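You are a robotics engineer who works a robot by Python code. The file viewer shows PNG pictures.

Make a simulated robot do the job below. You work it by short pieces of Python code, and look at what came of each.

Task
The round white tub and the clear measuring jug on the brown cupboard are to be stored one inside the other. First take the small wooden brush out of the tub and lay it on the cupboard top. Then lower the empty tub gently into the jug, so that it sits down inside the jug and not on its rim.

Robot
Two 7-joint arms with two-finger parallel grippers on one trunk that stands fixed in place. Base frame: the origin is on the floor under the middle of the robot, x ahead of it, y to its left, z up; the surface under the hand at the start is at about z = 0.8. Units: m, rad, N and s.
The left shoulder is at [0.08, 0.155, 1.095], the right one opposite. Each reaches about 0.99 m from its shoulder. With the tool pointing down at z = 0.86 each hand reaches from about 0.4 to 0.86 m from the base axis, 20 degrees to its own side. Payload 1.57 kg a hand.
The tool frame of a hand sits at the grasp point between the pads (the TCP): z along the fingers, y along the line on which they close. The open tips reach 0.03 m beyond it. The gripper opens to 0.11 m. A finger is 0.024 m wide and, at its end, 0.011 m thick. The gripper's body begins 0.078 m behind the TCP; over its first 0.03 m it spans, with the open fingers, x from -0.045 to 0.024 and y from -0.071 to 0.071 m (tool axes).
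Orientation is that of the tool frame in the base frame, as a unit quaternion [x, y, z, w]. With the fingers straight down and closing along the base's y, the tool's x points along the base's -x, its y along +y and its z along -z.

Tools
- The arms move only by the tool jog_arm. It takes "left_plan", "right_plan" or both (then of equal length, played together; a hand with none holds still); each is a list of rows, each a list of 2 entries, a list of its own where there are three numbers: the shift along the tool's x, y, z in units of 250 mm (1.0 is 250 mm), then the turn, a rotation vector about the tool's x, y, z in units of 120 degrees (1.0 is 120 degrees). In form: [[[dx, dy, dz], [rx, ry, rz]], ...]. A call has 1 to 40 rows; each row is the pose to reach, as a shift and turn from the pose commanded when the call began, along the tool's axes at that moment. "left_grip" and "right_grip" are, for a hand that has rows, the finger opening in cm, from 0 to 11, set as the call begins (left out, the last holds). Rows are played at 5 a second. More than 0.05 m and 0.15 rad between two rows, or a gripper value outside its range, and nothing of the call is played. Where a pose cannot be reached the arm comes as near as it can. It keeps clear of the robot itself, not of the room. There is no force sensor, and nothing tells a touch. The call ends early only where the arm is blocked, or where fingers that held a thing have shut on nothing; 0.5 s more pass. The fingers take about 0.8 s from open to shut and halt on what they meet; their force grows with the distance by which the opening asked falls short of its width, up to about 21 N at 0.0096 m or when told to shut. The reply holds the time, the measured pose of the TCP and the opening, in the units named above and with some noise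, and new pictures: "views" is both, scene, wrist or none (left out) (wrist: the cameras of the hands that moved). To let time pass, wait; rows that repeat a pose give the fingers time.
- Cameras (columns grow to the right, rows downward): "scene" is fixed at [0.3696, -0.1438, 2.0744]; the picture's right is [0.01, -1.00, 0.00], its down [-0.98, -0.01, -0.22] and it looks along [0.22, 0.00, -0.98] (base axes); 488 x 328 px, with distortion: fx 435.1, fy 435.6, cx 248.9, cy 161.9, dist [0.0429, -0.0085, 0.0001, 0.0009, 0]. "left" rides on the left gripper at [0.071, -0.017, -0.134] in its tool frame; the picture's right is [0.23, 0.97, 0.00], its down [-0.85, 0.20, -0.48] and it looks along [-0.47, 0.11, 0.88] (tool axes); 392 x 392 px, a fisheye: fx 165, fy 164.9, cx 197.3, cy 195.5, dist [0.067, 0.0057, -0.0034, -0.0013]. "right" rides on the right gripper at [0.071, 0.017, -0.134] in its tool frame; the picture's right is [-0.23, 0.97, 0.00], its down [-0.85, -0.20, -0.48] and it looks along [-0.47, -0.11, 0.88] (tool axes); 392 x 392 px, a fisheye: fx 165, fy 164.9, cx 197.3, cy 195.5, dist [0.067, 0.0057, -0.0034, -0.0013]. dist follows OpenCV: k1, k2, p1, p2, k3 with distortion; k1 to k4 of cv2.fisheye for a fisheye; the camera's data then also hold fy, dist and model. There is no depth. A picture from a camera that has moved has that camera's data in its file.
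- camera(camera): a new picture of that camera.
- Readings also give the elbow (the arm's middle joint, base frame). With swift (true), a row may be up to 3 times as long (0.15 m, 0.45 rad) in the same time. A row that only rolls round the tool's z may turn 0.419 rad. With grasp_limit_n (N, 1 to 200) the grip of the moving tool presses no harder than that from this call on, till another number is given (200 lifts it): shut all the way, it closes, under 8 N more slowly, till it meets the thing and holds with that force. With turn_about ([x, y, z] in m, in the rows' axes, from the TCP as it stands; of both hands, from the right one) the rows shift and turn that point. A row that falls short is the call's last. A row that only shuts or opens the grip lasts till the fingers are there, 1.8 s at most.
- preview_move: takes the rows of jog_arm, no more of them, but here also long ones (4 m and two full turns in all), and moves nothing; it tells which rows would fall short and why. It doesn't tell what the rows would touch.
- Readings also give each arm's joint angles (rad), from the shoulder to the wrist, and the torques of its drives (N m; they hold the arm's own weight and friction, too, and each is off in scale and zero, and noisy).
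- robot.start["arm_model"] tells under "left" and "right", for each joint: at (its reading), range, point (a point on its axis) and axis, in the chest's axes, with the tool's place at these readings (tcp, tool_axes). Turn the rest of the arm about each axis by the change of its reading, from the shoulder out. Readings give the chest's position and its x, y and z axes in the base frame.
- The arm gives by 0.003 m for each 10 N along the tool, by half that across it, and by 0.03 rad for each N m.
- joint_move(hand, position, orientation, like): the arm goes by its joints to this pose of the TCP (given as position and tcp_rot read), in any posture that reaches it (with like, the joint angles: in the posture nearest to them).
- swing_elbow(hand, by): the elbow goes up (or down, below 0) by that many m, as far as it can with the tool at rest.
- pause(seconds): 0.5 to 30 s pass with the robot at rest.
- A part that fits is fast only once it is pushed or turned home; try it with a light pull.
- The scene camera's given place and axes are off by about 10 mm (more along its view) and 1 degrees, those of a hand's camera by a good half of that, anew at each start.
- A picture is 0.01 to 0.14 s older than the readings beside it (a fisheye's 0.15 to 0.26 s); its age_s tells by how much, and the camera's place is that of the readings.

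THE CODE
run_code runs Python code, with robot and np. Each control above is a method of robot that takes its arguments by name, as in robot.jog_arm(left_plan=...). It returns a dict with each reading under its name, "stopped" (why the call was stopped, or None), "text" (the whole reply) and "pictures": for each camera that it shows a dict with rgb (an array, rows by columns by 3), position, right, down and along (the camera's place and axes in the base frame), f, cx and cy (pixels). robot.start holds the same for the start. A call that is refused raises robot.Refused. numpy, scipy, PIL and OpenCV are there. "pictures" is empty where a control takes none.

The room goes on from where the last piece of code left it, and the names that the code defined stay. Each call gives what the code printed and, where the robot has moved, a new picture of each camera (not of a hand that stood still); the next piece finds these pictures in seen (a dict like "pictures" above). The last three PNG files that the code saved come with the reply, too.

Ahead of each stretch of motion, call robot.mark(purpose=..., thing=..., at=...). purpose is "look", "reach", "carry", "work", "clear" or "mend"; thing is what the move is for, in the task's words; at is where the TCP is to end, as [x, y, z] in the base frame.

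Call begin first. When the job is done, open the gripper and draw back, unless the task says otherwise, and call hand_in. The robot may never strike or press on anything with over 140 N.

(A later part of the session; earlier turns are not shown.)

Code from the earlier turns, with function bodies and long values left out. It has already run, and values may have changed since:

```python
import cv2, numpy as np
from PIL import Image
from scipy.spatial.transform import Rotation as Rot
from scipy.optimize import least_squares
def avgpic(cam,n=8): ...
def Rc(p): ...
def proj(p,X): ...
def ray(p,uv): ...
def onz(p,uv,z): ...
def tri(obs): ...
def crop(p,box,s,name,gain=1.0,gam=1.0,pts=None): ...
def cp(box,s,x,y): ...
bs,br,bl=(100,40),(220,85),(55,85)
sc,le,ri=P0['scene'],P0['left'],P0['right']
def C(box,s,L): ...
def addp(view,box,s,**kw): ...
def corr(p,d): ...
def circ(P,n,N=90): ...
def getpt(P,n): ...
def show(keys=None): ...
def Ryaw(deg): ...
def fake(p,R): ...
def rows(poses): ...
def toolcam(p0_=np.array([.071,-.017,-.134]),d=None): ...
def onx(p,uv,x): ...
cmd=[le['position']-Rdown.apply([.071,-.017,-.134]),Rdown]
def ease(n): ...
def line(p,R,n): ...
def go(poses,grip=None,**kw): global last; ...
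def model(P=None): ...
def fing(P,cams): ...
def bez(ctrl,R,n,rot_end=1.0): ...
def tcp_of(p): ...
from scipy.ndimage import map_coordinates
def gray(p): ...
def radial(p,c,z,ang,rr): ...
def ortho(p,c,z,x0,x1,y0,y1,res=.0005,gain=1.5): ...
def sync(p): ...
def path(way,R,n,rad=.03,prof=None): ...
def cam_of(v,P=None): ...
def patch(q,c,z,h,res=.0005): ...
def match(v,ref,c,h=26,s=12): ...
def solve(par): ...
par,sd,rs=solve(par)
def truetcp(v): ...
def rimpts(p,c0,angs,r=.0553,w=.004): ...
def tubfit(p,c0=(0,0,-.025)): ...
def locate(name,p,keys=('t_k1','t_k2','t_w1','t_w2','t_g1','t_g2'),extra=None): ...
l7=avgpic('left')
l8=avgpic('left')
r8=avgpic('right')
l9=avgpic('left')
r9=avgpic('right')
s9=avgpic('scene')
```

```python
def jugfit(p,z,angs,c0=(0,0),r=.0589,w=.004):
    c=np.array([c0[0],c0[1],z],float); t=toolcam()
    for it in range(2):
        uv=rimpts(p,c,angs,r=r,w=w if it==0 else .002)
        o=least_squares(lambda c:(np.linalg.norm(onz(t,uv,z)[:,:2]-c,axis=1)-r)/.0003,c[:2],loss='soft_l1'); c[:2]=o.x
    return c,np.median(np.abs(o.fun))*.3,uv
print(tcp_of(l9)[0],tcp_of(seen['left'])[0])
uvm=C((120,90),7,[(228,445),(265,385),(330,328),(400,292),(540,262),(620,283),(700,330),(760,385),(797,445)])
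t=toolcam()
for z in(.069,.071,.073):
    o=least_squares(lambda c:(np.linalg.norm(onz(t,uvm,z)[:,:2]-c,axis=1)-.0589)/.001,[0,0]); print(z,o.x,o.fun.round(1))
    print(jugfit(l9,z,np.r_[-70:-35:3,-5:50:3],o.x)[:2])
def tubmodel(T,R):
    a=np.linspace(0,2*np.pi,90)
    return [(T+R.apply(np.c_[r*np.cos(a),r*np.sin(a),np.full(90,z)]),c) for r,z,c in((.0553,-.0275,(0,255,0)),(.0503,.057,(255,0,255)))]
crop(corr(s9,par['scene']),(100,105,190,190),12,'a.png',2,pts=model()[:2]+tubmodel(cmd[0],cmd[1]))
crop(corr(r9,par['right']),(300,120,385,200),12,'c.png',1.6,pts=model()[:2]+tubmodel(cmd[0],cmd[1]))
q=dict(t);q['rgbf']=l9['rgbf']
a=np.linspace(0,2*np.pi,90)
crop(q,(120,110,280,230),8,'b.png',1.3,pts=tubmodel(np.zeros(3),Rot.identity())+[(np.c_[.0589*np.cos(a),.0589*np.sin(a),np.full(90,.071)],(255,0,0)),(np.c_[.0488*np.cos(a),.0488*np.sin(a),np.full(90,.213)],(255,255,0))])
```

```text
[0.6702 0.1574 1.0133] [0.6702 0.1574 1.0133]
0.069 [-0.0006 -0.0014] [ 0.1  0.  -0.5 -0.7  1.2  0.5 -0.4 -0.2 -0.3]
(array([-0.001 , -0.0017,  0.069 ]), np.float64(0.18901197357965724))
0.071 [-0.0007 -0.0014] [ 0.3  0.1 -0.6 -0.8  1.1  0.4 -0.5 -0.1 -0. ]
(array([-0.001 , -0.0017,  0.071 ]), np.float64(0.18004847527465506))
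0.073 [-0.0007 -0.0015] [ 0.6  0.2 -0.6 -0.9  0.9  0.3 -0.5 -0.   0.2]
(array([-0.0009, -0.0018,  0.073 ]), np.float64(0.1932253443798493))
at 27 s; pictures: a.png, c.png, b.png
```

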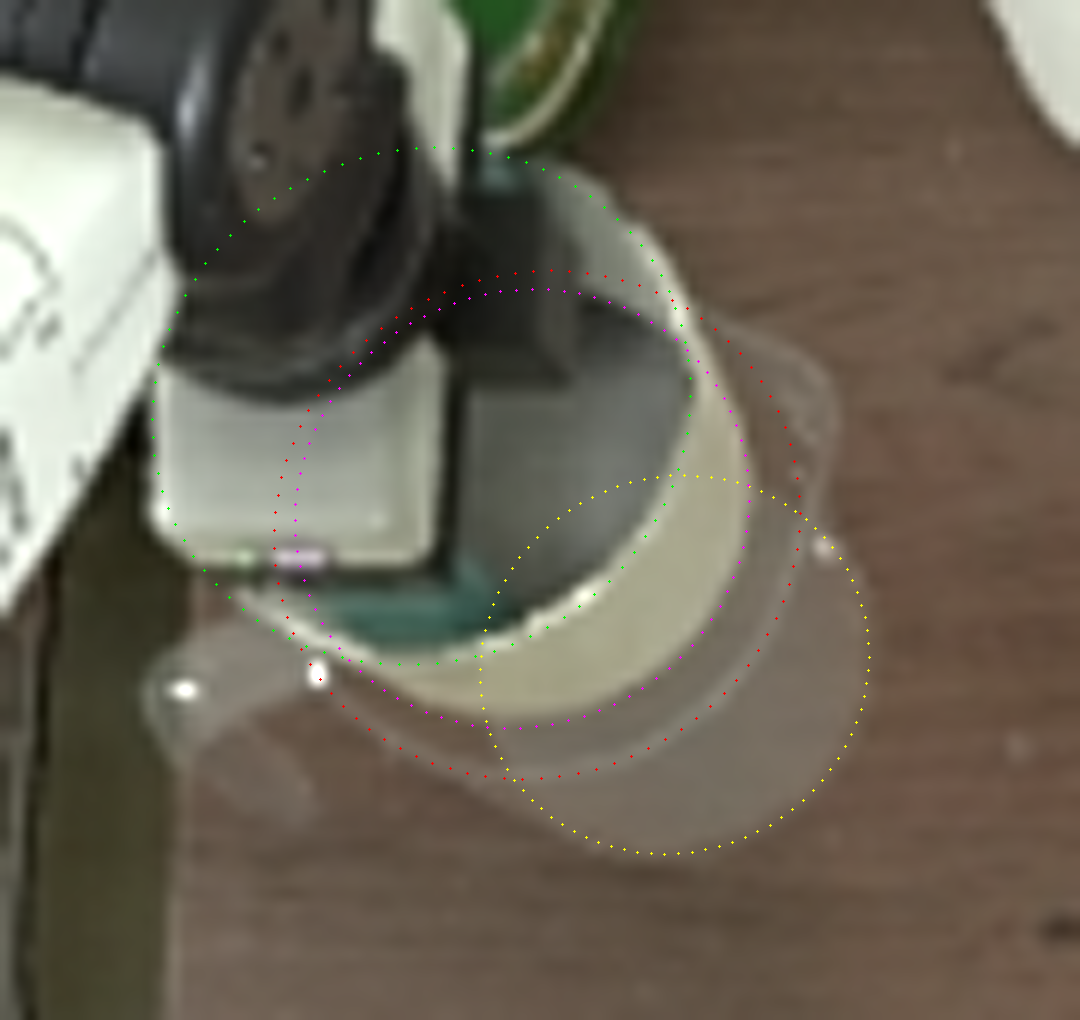

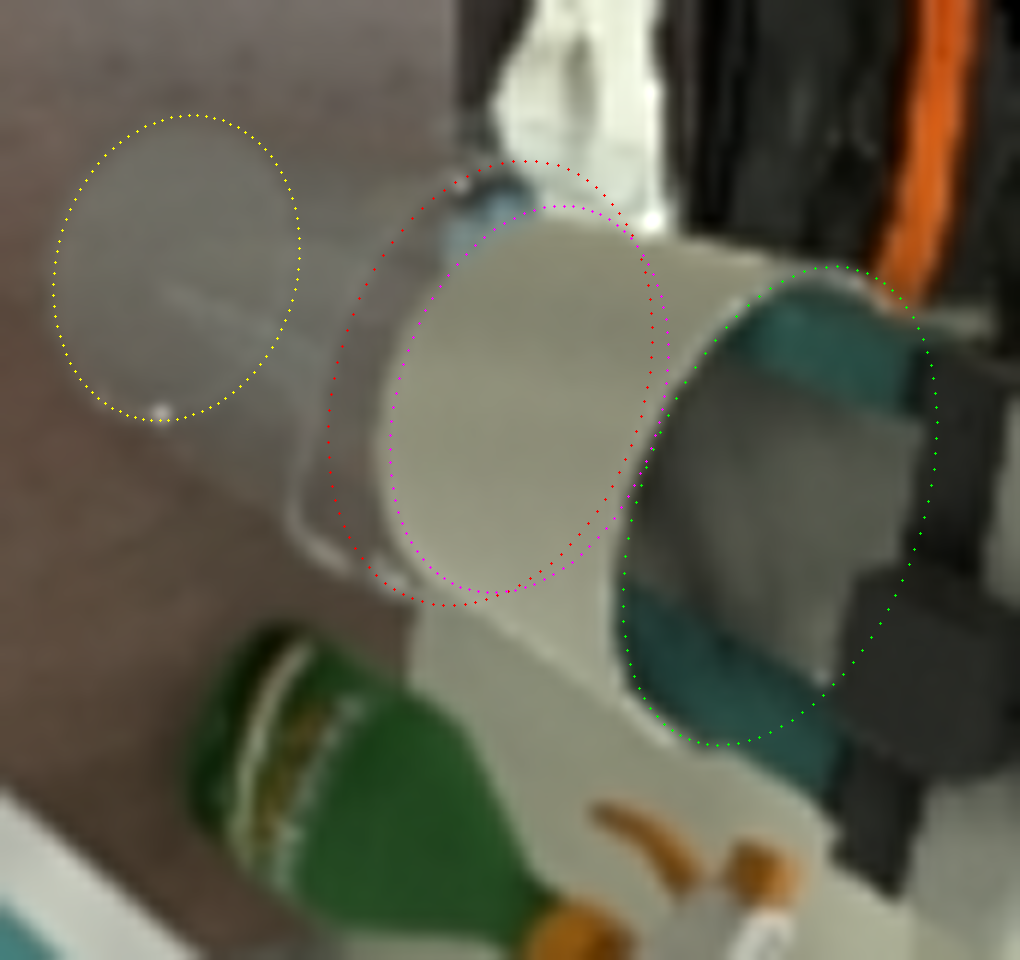

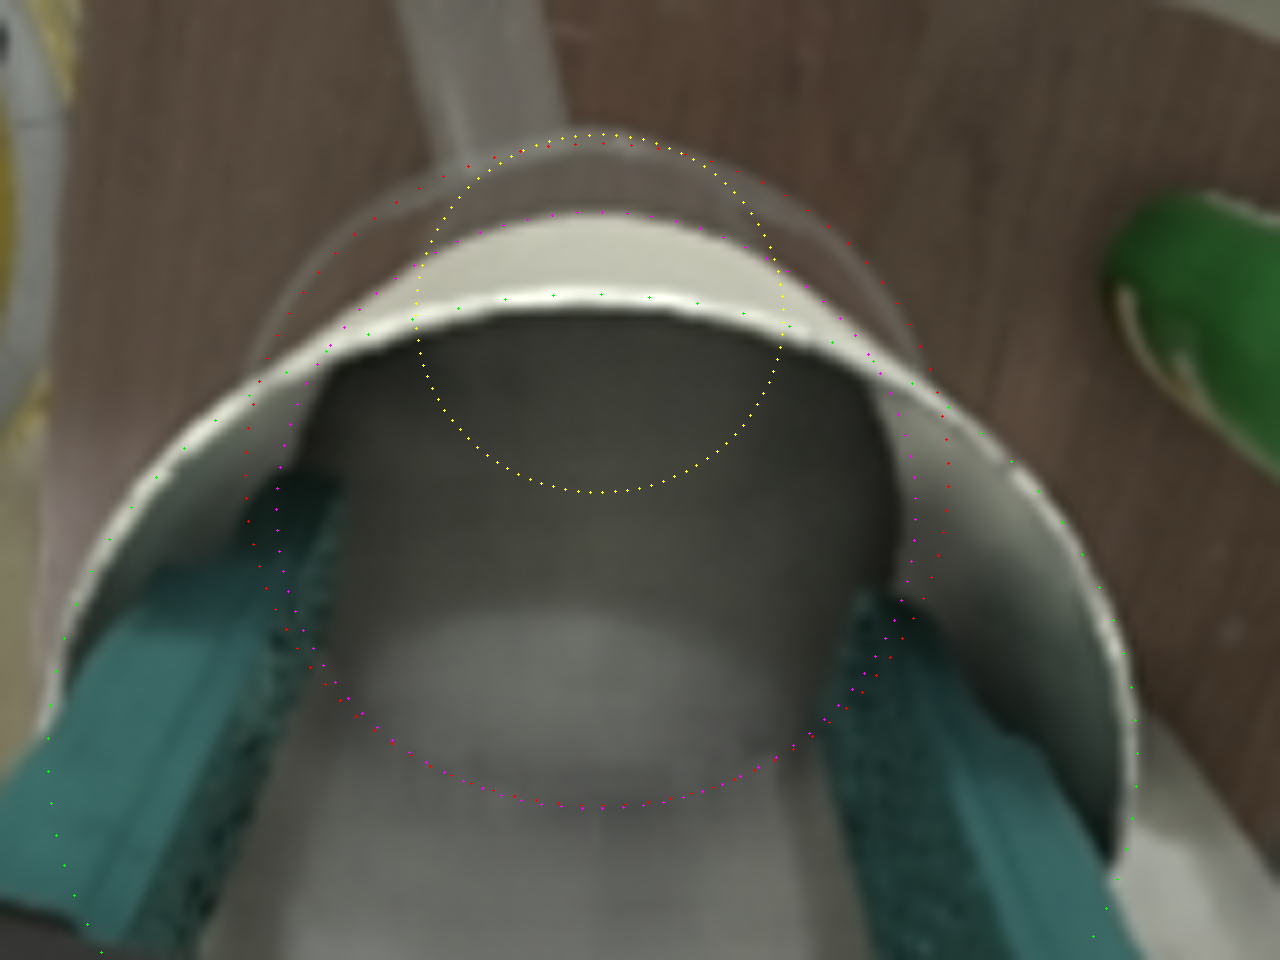

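```python
cmd[0]=np.array([.6689,.1561,1.0125])
go(path([[.6673,.1557,.998],[.6673,.1557,.943]],cmd[1],8,rad=.01))
l10=avgpic('left'); r10=avgpic('right'); s10=avgpic('scene'); print(tubfit(l10))
print(jugfit(l10,.0015,np.r_[-50:-32:2,-10:35:2])[:2])
def view(l,s,r,z):
    q=dict(toolcam());q['rgbf']=l['rgbf']; a=np.linspace(0,2*np.pi,90)
    crop(q,(110,70,290,230),7,'b.png',1.6,pts=tubmodel(np.zeros(3),Rot.identity())[:1]+[(np.c_[.0589*np.cos(a),.0589*np.sin(a),np.full(90,z-.9413)],(255,0,0))])
    crop(corr(s,par['scene']),(100,110,190,190),11,'a.png',2,pts=model()[:2])
    q=cam_of('r0'); q['rgbf']=r['rgbf']
    crop(q,(300,120,385,195),11,'c.png',1.7,pts=model()[:2])
view(l10,s10,r10,.943)
```

```text
stopped None cmd [0.6673 0.1557 0.943 ] pos [0.6653, 0.1558, 0.9428] roterr [0.0028 0.0056 0.0013] w 0.0704 tq [-4.48, -33.18, 2.76, -7.11, 0.05, 0.05, -0.04] t 31.1
(array([-0.0001, -0.0003, -0.0276]), np.float64(0.1339294416319442))
(array([-0.0013,  0.0017,  0.0015]), np.float64(0.4915599360960574))
at 34 s; pictures: scene, left, b.png, a.png, c.png
```

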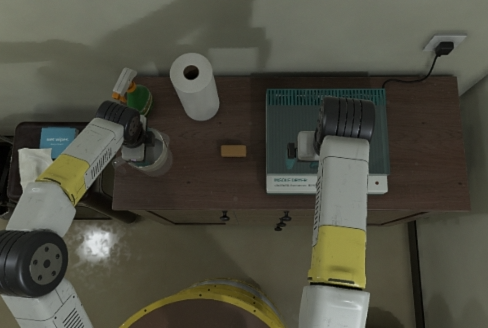

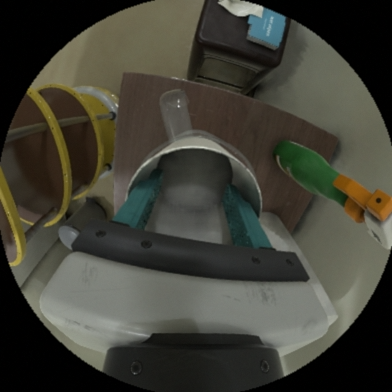

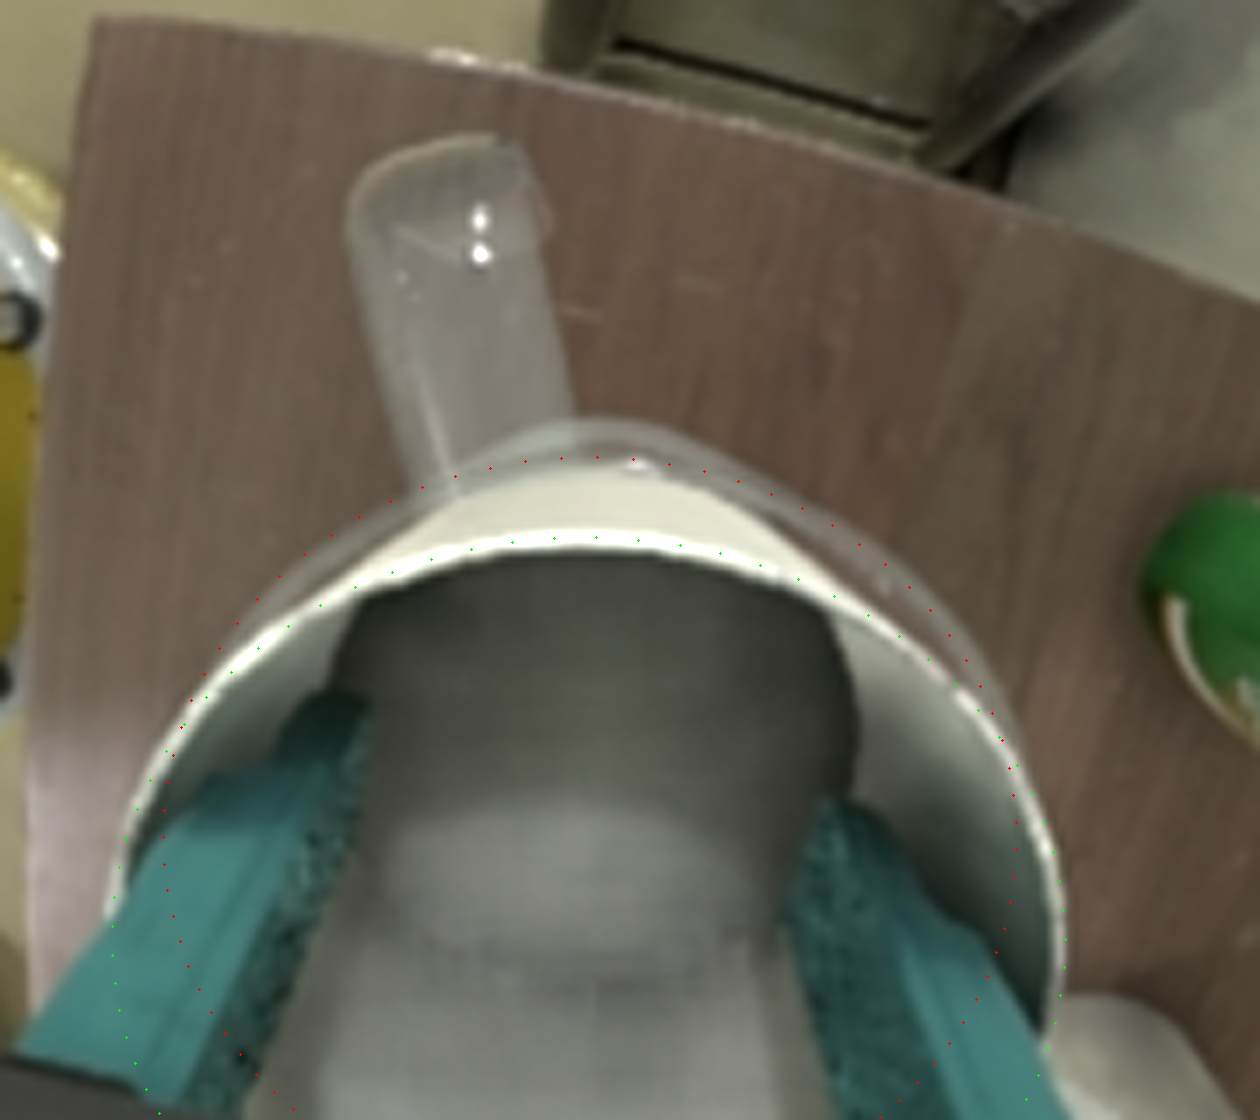

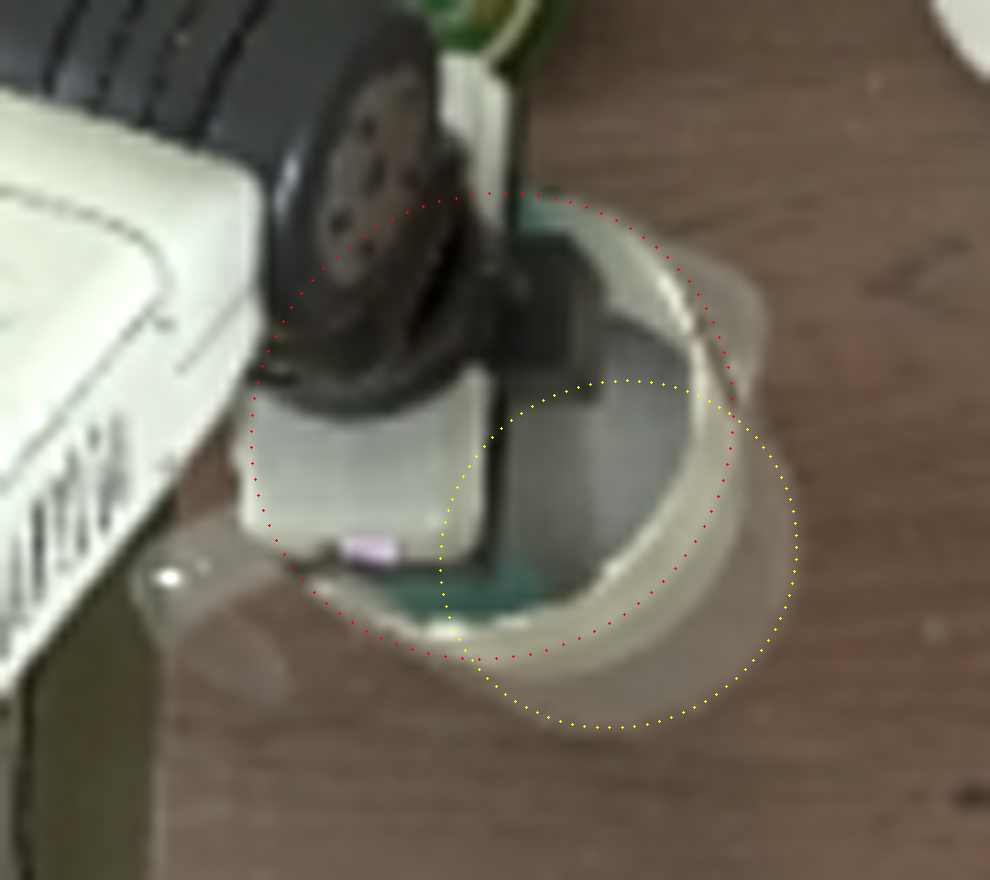

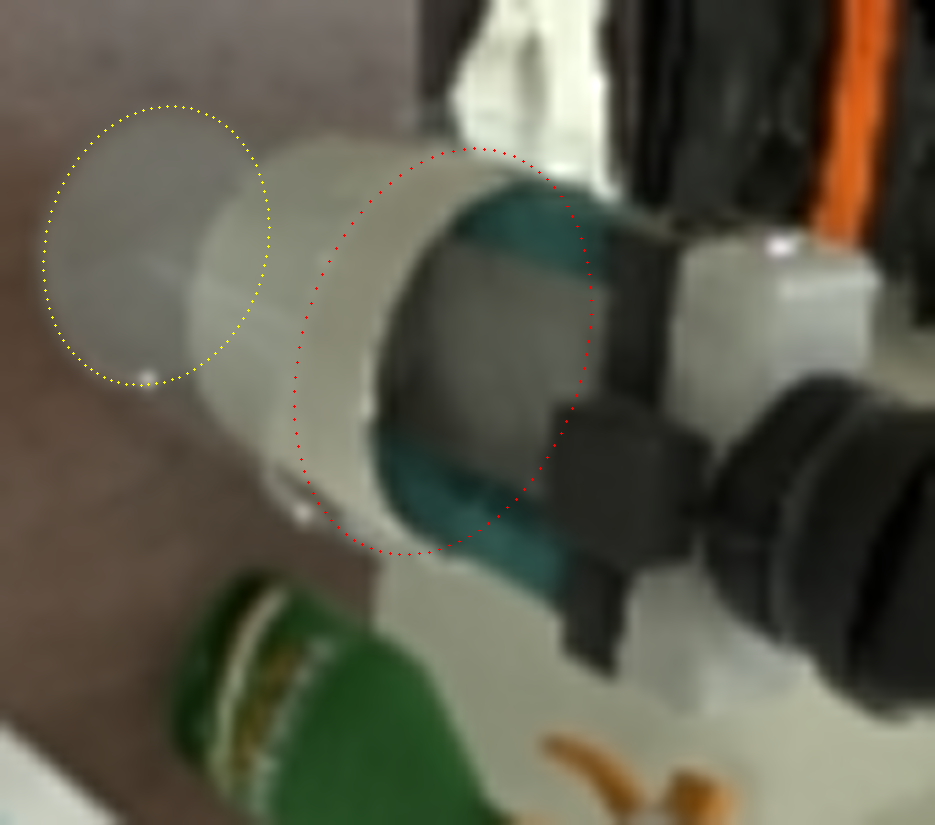

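```python
lx=avgpic('left',5)
cj=jugfit(lx,.0015,np.r_[-46:-30:2,8:55:2],w=.003); print(cj[:2],tcp_of(lx)[0],(tcp_of(lx)[1]*cmd[1].inv()).as_rotvec())
off=np.clip(cj[0][:2],-.002,.002)
cmd[0]=np.array([.6673-off[1],.1557-off[0]*.7,.943])
go(path([[.6673,.1557,.934],[.6673,.1557,.912]],cmd[1],6,rad=.005))
l11=avgpic('left',5); r11=avgpic('right',5); s11=avgpic('scene',5); print(tubfit(l11))
view(l11,s11,r11,2*.9413-.912) if False else None
def view(l,s,r,z):
    q=dict(toolcam());q['rgbf']=l['rgbf']; a=np.linspace(0,2*np.pi,90)
    crop(q,(110,70,290,230),7,'b.png',1.6,pts=tubmodel(np.zeros(3),Rot.identity())[:1]+[(np.c_[.0589*np.cos(a),.0589*np.sin(a),np.full(90,z-.9413)],(255,0,0))])
    crop(corr(s,par['scene']),(100,110,190,190),9,'a.png',2,pts=model()[:2])
    q=cam_of('r0'); q['rgbf']=r['rgbf']
    crop(q,(300,120,385,195),9,'c.png',1.7,pts=model()[:2])
view(l11,s11,r11,.912)
```

```text
(array([-0.0013,  0.0015,  0.0015]), np.float64(0.4980760390683875)) [0.6653 0.1567 0.9418] [0.0014 0.002  0.002 ]
stopped None cmd [0.6673 0.1557 0.912 ] pos [0.6674, 0.1538, 0.9178] roterr [ 0.0014 -0.0014  0.0013] w 0.0704 tq [-4.1, -24.95, 3.08, -3.38, 0.3, 0.37, -0.07] t 37.7
(array([-0.0001, -0.0004, -0.0279]), np.float64(0.11384017349944792))
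at 39 s; pictures: scene, left, b.png, a.png, c.png
```

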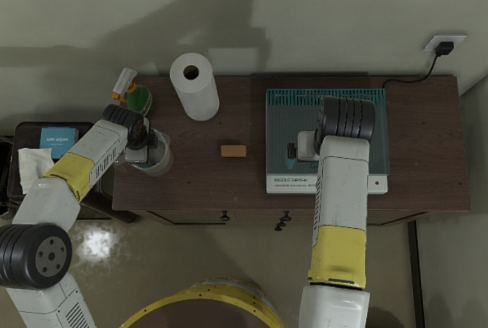

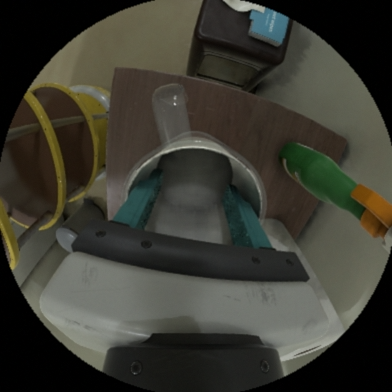

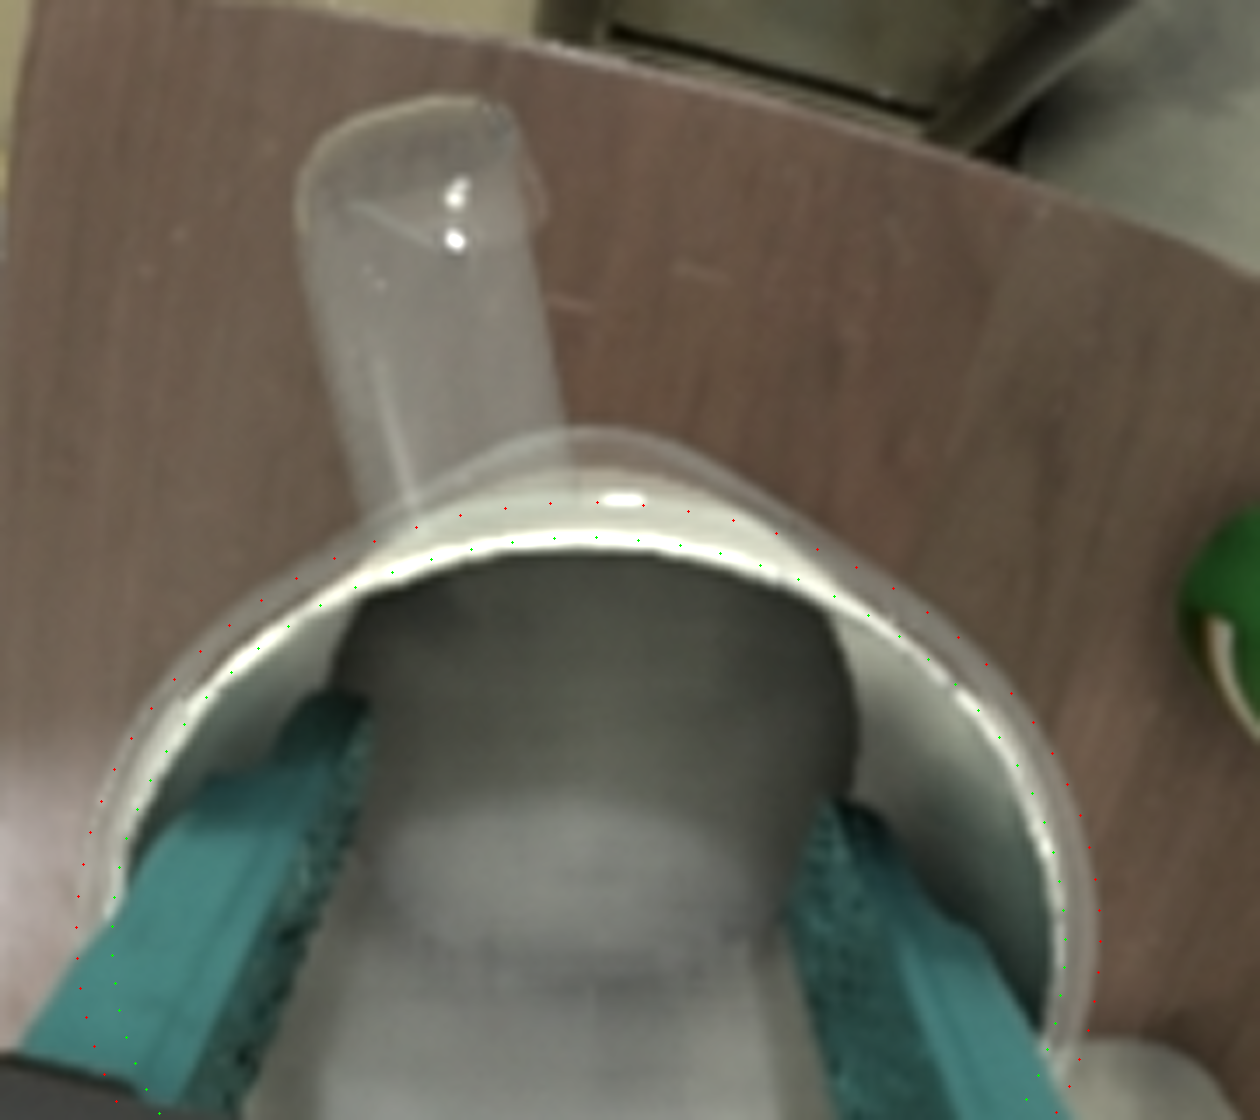

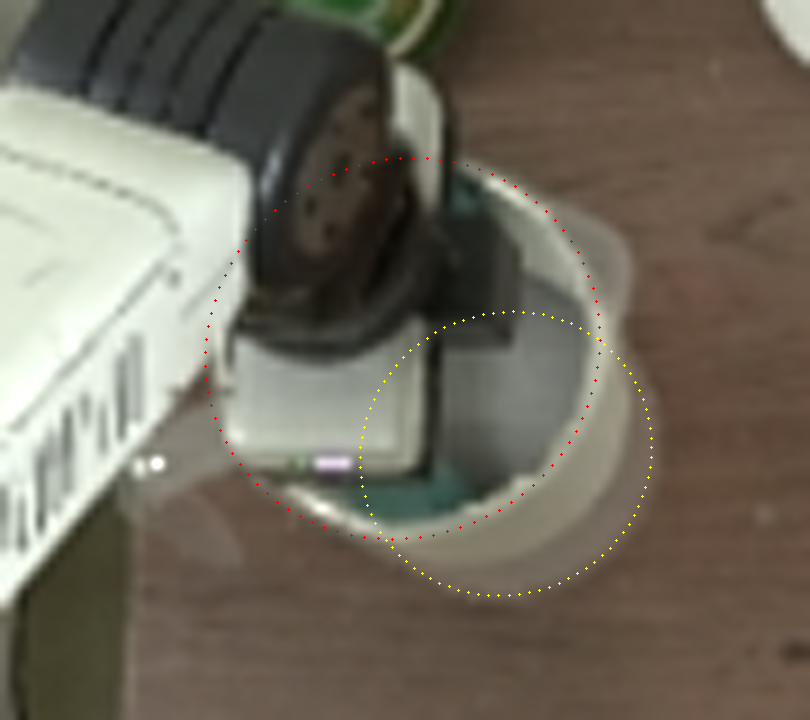

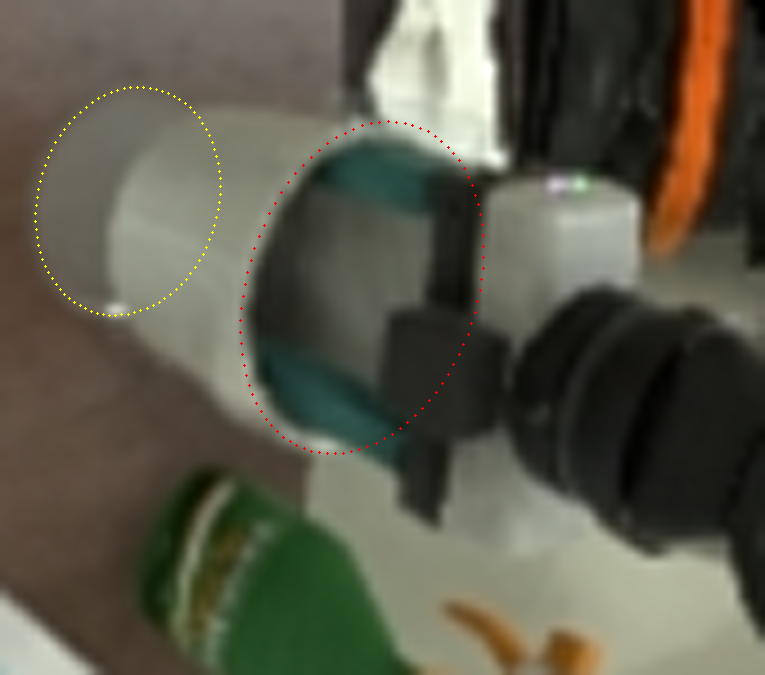

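```python
lx=avgpic('left',6); print(tcp_of(l11)[0],tcp_of(lx)[0],tcp_of(seen['left'])[0],(tcp_of(lx)[1]*cmd[1].inv()).as_rotvec())
crop(lx,(115,122,200,212),13,'a.png',1.3)
crop(lx,(190,122,275,228),11,'b.png',1.5)
t=toolcam(); g=gray(lx)
import matplotlib; matplotlib.use('Agg')
```

```text
[0.6686 0.1554 0.9158] [0.6674 0.1542 0.9141] [0.6686 0.1553 0.9156] [ 0.0002 -0.0017  0.0039]
Traceback (most recent call last):
  File "code27", line 6, in <module>
    import matplotlib; matplotlib.use('Agg')
    ^^^^^^^^^^^^^^^^^
ModuleNotFoundError: No module named 'matplotlib'
at 42 s; pictures: a.png, b.png
```

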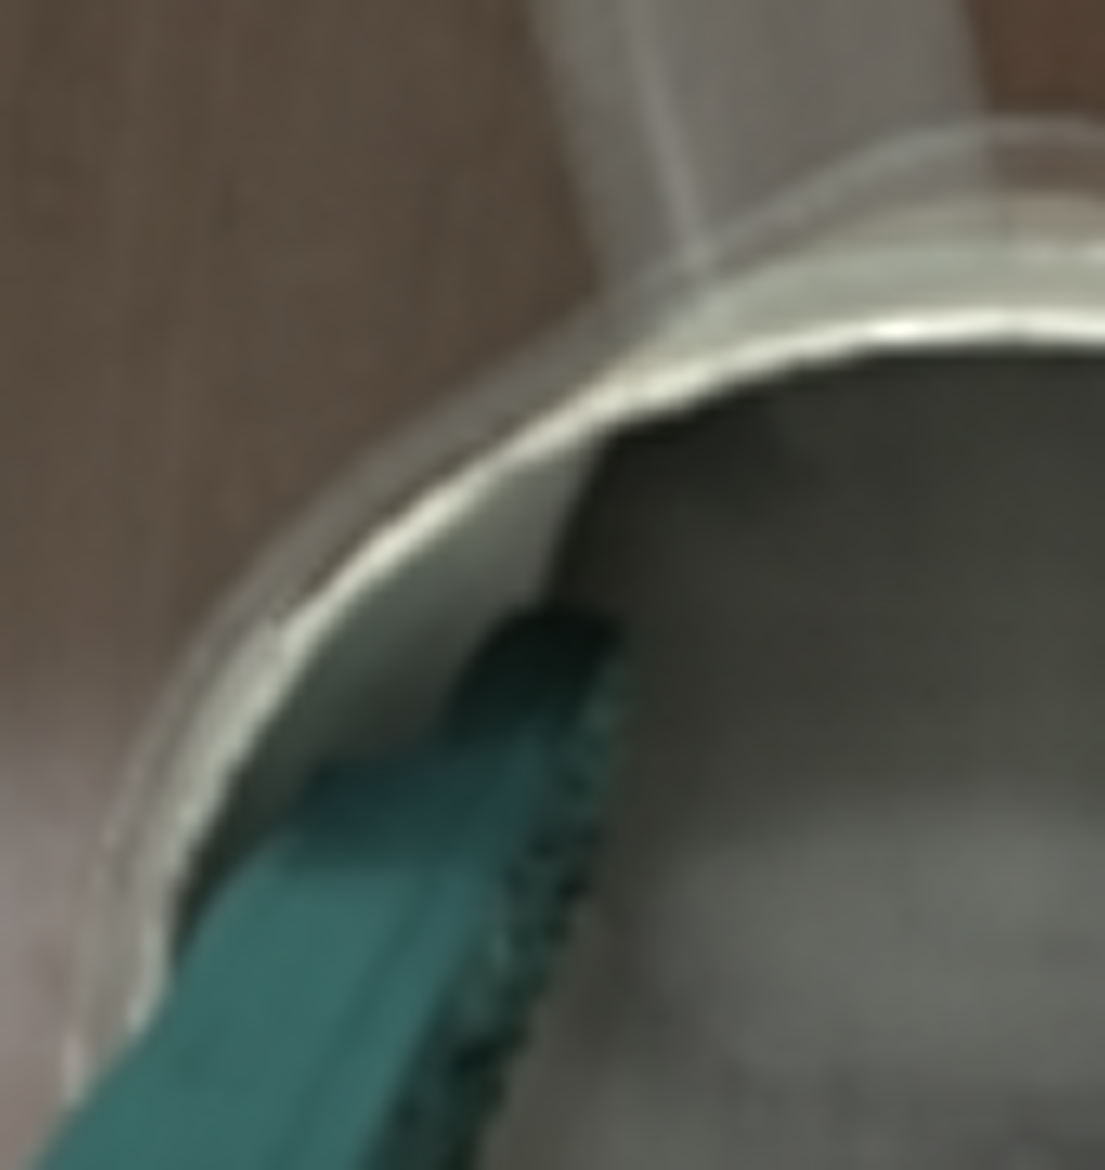

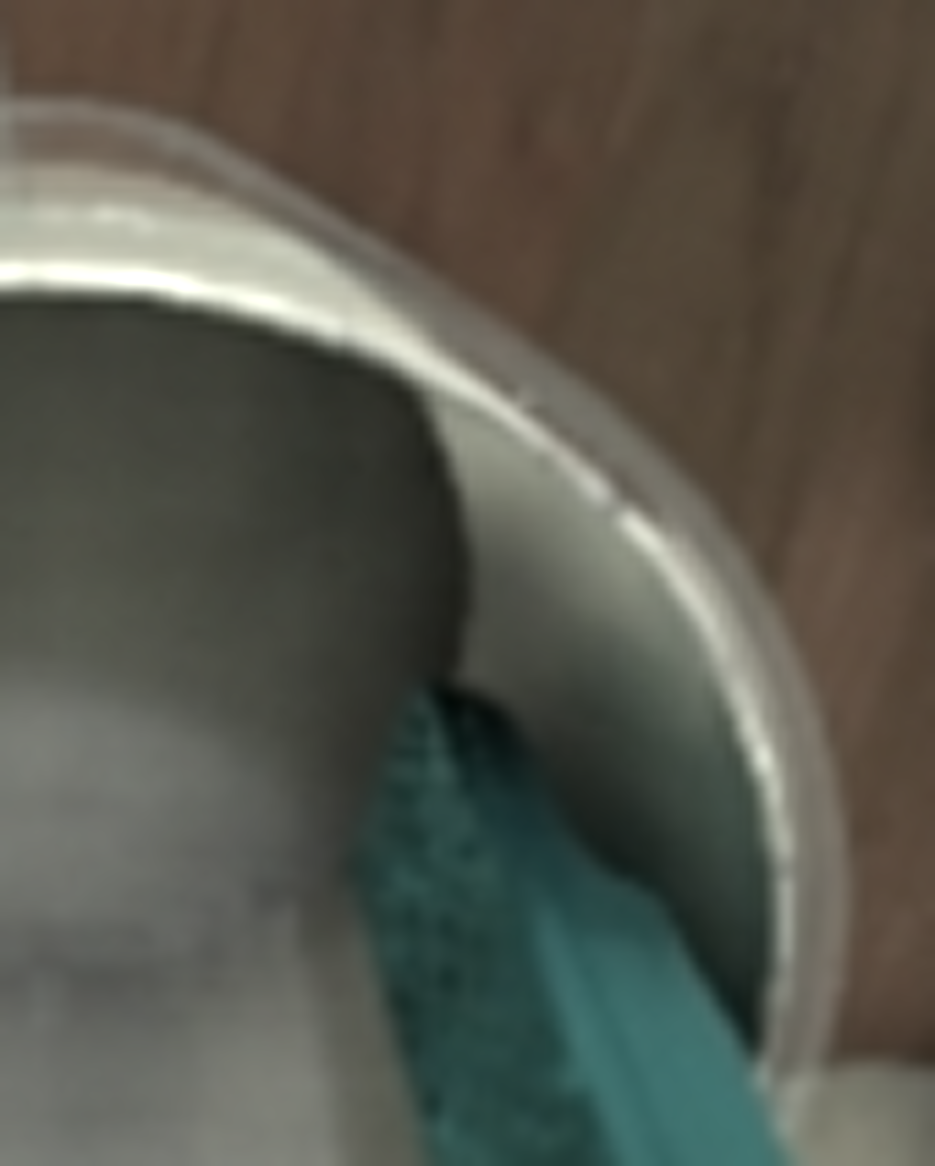

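```python
t=toolcam(); g=gray(lx)
def unwrap(z,rr,angs,c=(-.0001,-.0003),g=g):
    out=[]
    for a in np.radians(angs):
        uv=proj(t,np.c_[c[0]+rr*np.cos(a),c[1]+rr*np.sin(a),np.full(len(rr),z)]); out.append(map_coordinates(g,[uv[:,1],uv[:,0]],order=1))
    return np.array(out)
rr=np.linspace(.05,.065,151)
A=unwrap(-.0277,rr,np.arange(-100,100,.5))
Image.fromarray(np.clip(A.T*1.4,0,255).astype(np.uint8)).resize((1200,604),Image.BICUBIC).save('c.png')
rr=np.linspace(.04,.056,33)
print(np.c_[rr,unwrap(.917-.799,rr,np.arange(-8,4,1)).mean(0)])
```

```text
[[ 0.04   97.3755]
 [ 0.0405 93.7927]
 [ 0.041  88.473 ]
 [ 0.0415 82.5932]
 [ 0.042  77.0555]
 [ 0.0425 72.8003]
 [ 0.043  69.8251]
 [ 0.0435 67.7075]
 [ 0.044  66.6789]
 [ 0.0445 66.3353]
 [ 0.045  66.3831]
 [ 0.0455 66.9773]
 [ 0.046  67.9957]
 [ 0.0465 69.3211]
 [ 0.047  71.0694]
 [ 0.0475 73.1299]
 [ 0.048  74.7629]
 [ 0.0485 74.9905]
 [ 0.049  73.0072]
 [ 0.0495 69.6535]
 [ 0.05   64.9786]
 [ 0.0505 59.8978]
 [ 0.051  55.3942]
 [ 0.0515 52.1183]
 [ 0.052  50.4184]
 [ 0.0525 49.454 ]
 [ 0.053  49.1286]
 [ 0.0535 49.2427]
 [ 0.054  49.3853]
 [ 0.0545 49.4594]
 [ 0.055  49.4186]
 [ 0.0555 49.3464]
 [ 0.056  49.2852]]
at 42 s; pictures: c.png
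```

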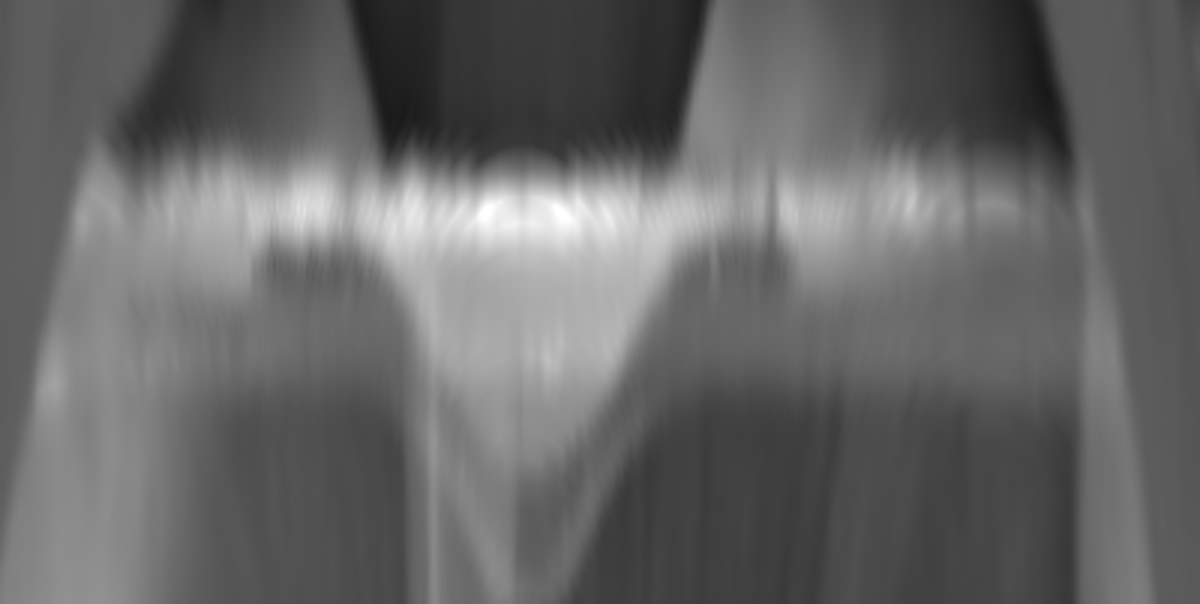

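```python
robot.mark(purpose='clear',thing='round white tub',at=[.667,.156,1.03])
go([(np.array([.6673,.1557,.9155]),cmd[1])]*4,grip=5.2)
l12=avgpic('left',5); r12=avgpic('right',5); s12=avgpic('scene',5); print(tubfit(l12),tcp_of(l12)[0])
view(l12,s12,r12,.9155)
```

```text
stopped None cmd [0.6673 0.1557 0.9155] pos [0.6666, 0.1543, 0.9158] roterr [0.     0.0057 0.0013] w 0.0525 tq [-4.67, -32.47, 3.19, -6.84, 0.09, 0.07, -0.16] t 42.8
(array([ 0.0001, -0.0002, -0.0267]), np.float64(0.09328733937863376)) [0.666  0.1532 0.9153]
at 43 s; pictures: scene, left, b.png, a.png, c.png
```

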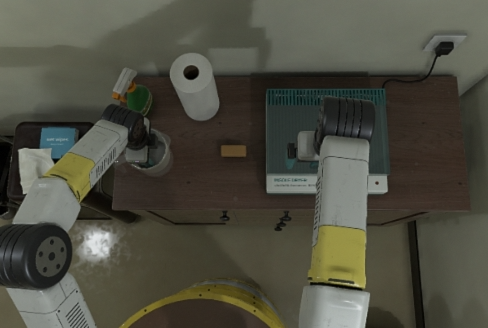

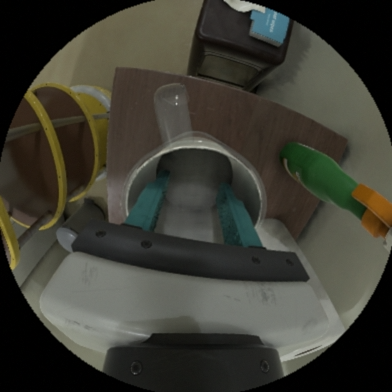

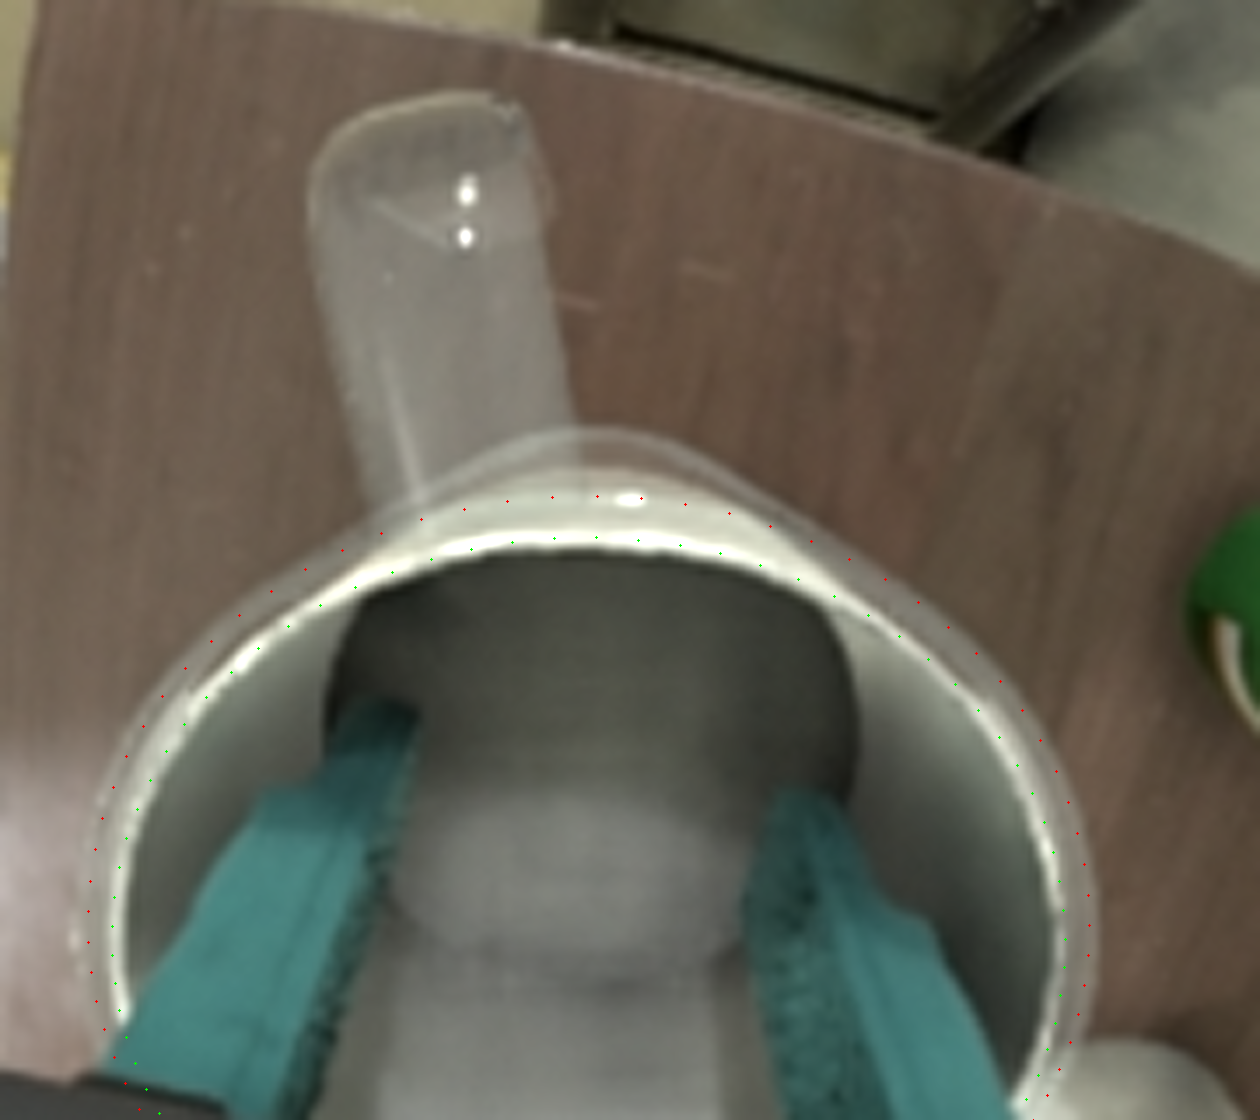

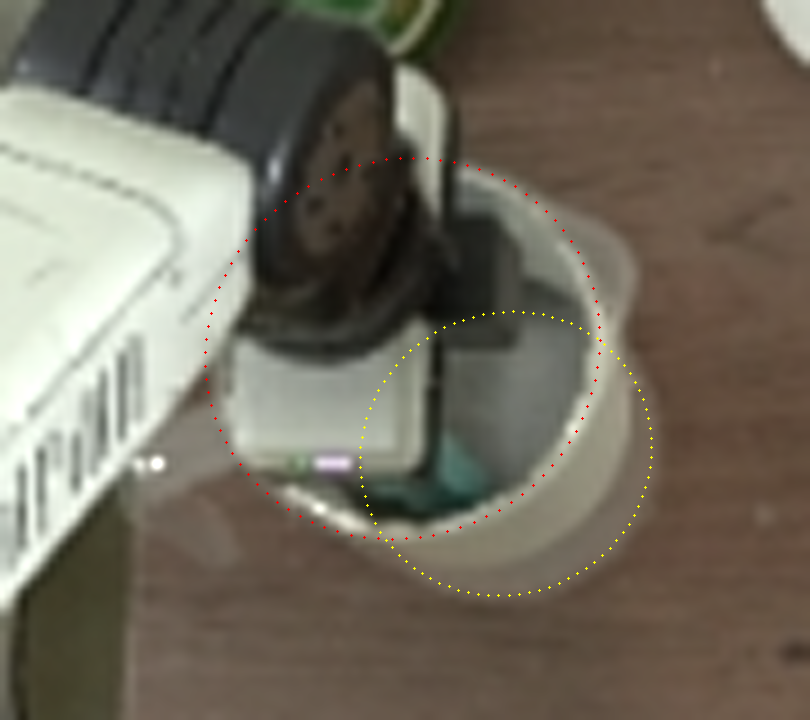

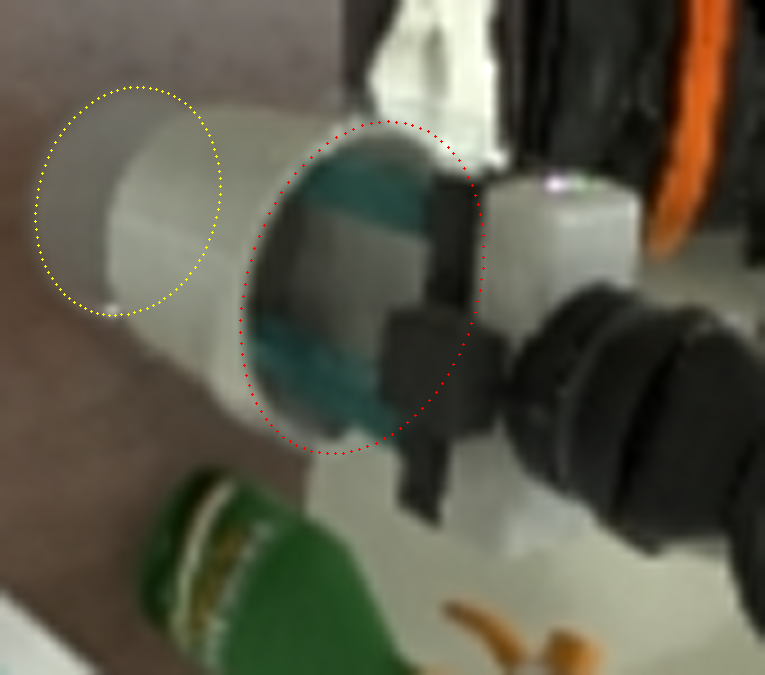

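```python
robot.mark(purpose='clear',thing='round white tub',at=[.585,.21,1.12])
go(path([[.6673,.1555,1.005]],cmd[1],5))
go(bez([[.6673,.1555,1.07],[.585,.21,1.12]],cmd[1],6),grip=11,grasp_limit_n=200)
l13=avgpic('left',6); r13=avgpic('right',6); s13=avgpic('scene',6)
crop(l13,(170,120,330,270),7,'a.png',1.6)
crop(s13,(100,40,290,230),6,'b.png',1.6)
d=np.abs(s13['rgbf']-sc['rgbf']).mean(2); Image.fromarray(np.clip(d*5,0,255).astype(np.uint8)).resize((976,656)).save('c.png')
```

```text
stopped None cmd [0.6673 0.1555 1.005 ] pos [0.6657, 0.153, 1.0062] roterr [0.     0.0028 0.0013] w 0.0525 tq [-4.47, -31.37, 2.94, -7.06, 0.04, 0.14, -0.08] t 44.2
stopped None cmd [0.585 0.21  1.12 ] pos [0.5826, 0.2089, 1.1213] roterr [-0.0014 -0.0014  0.0013] w 0.11 tq [-3.98, -24.72, 3.4, -7.5, -0.11, 0.13, -0.02] t 45.9
at 46 s; pictures: scene, left, a.png, b.png, c.png
```

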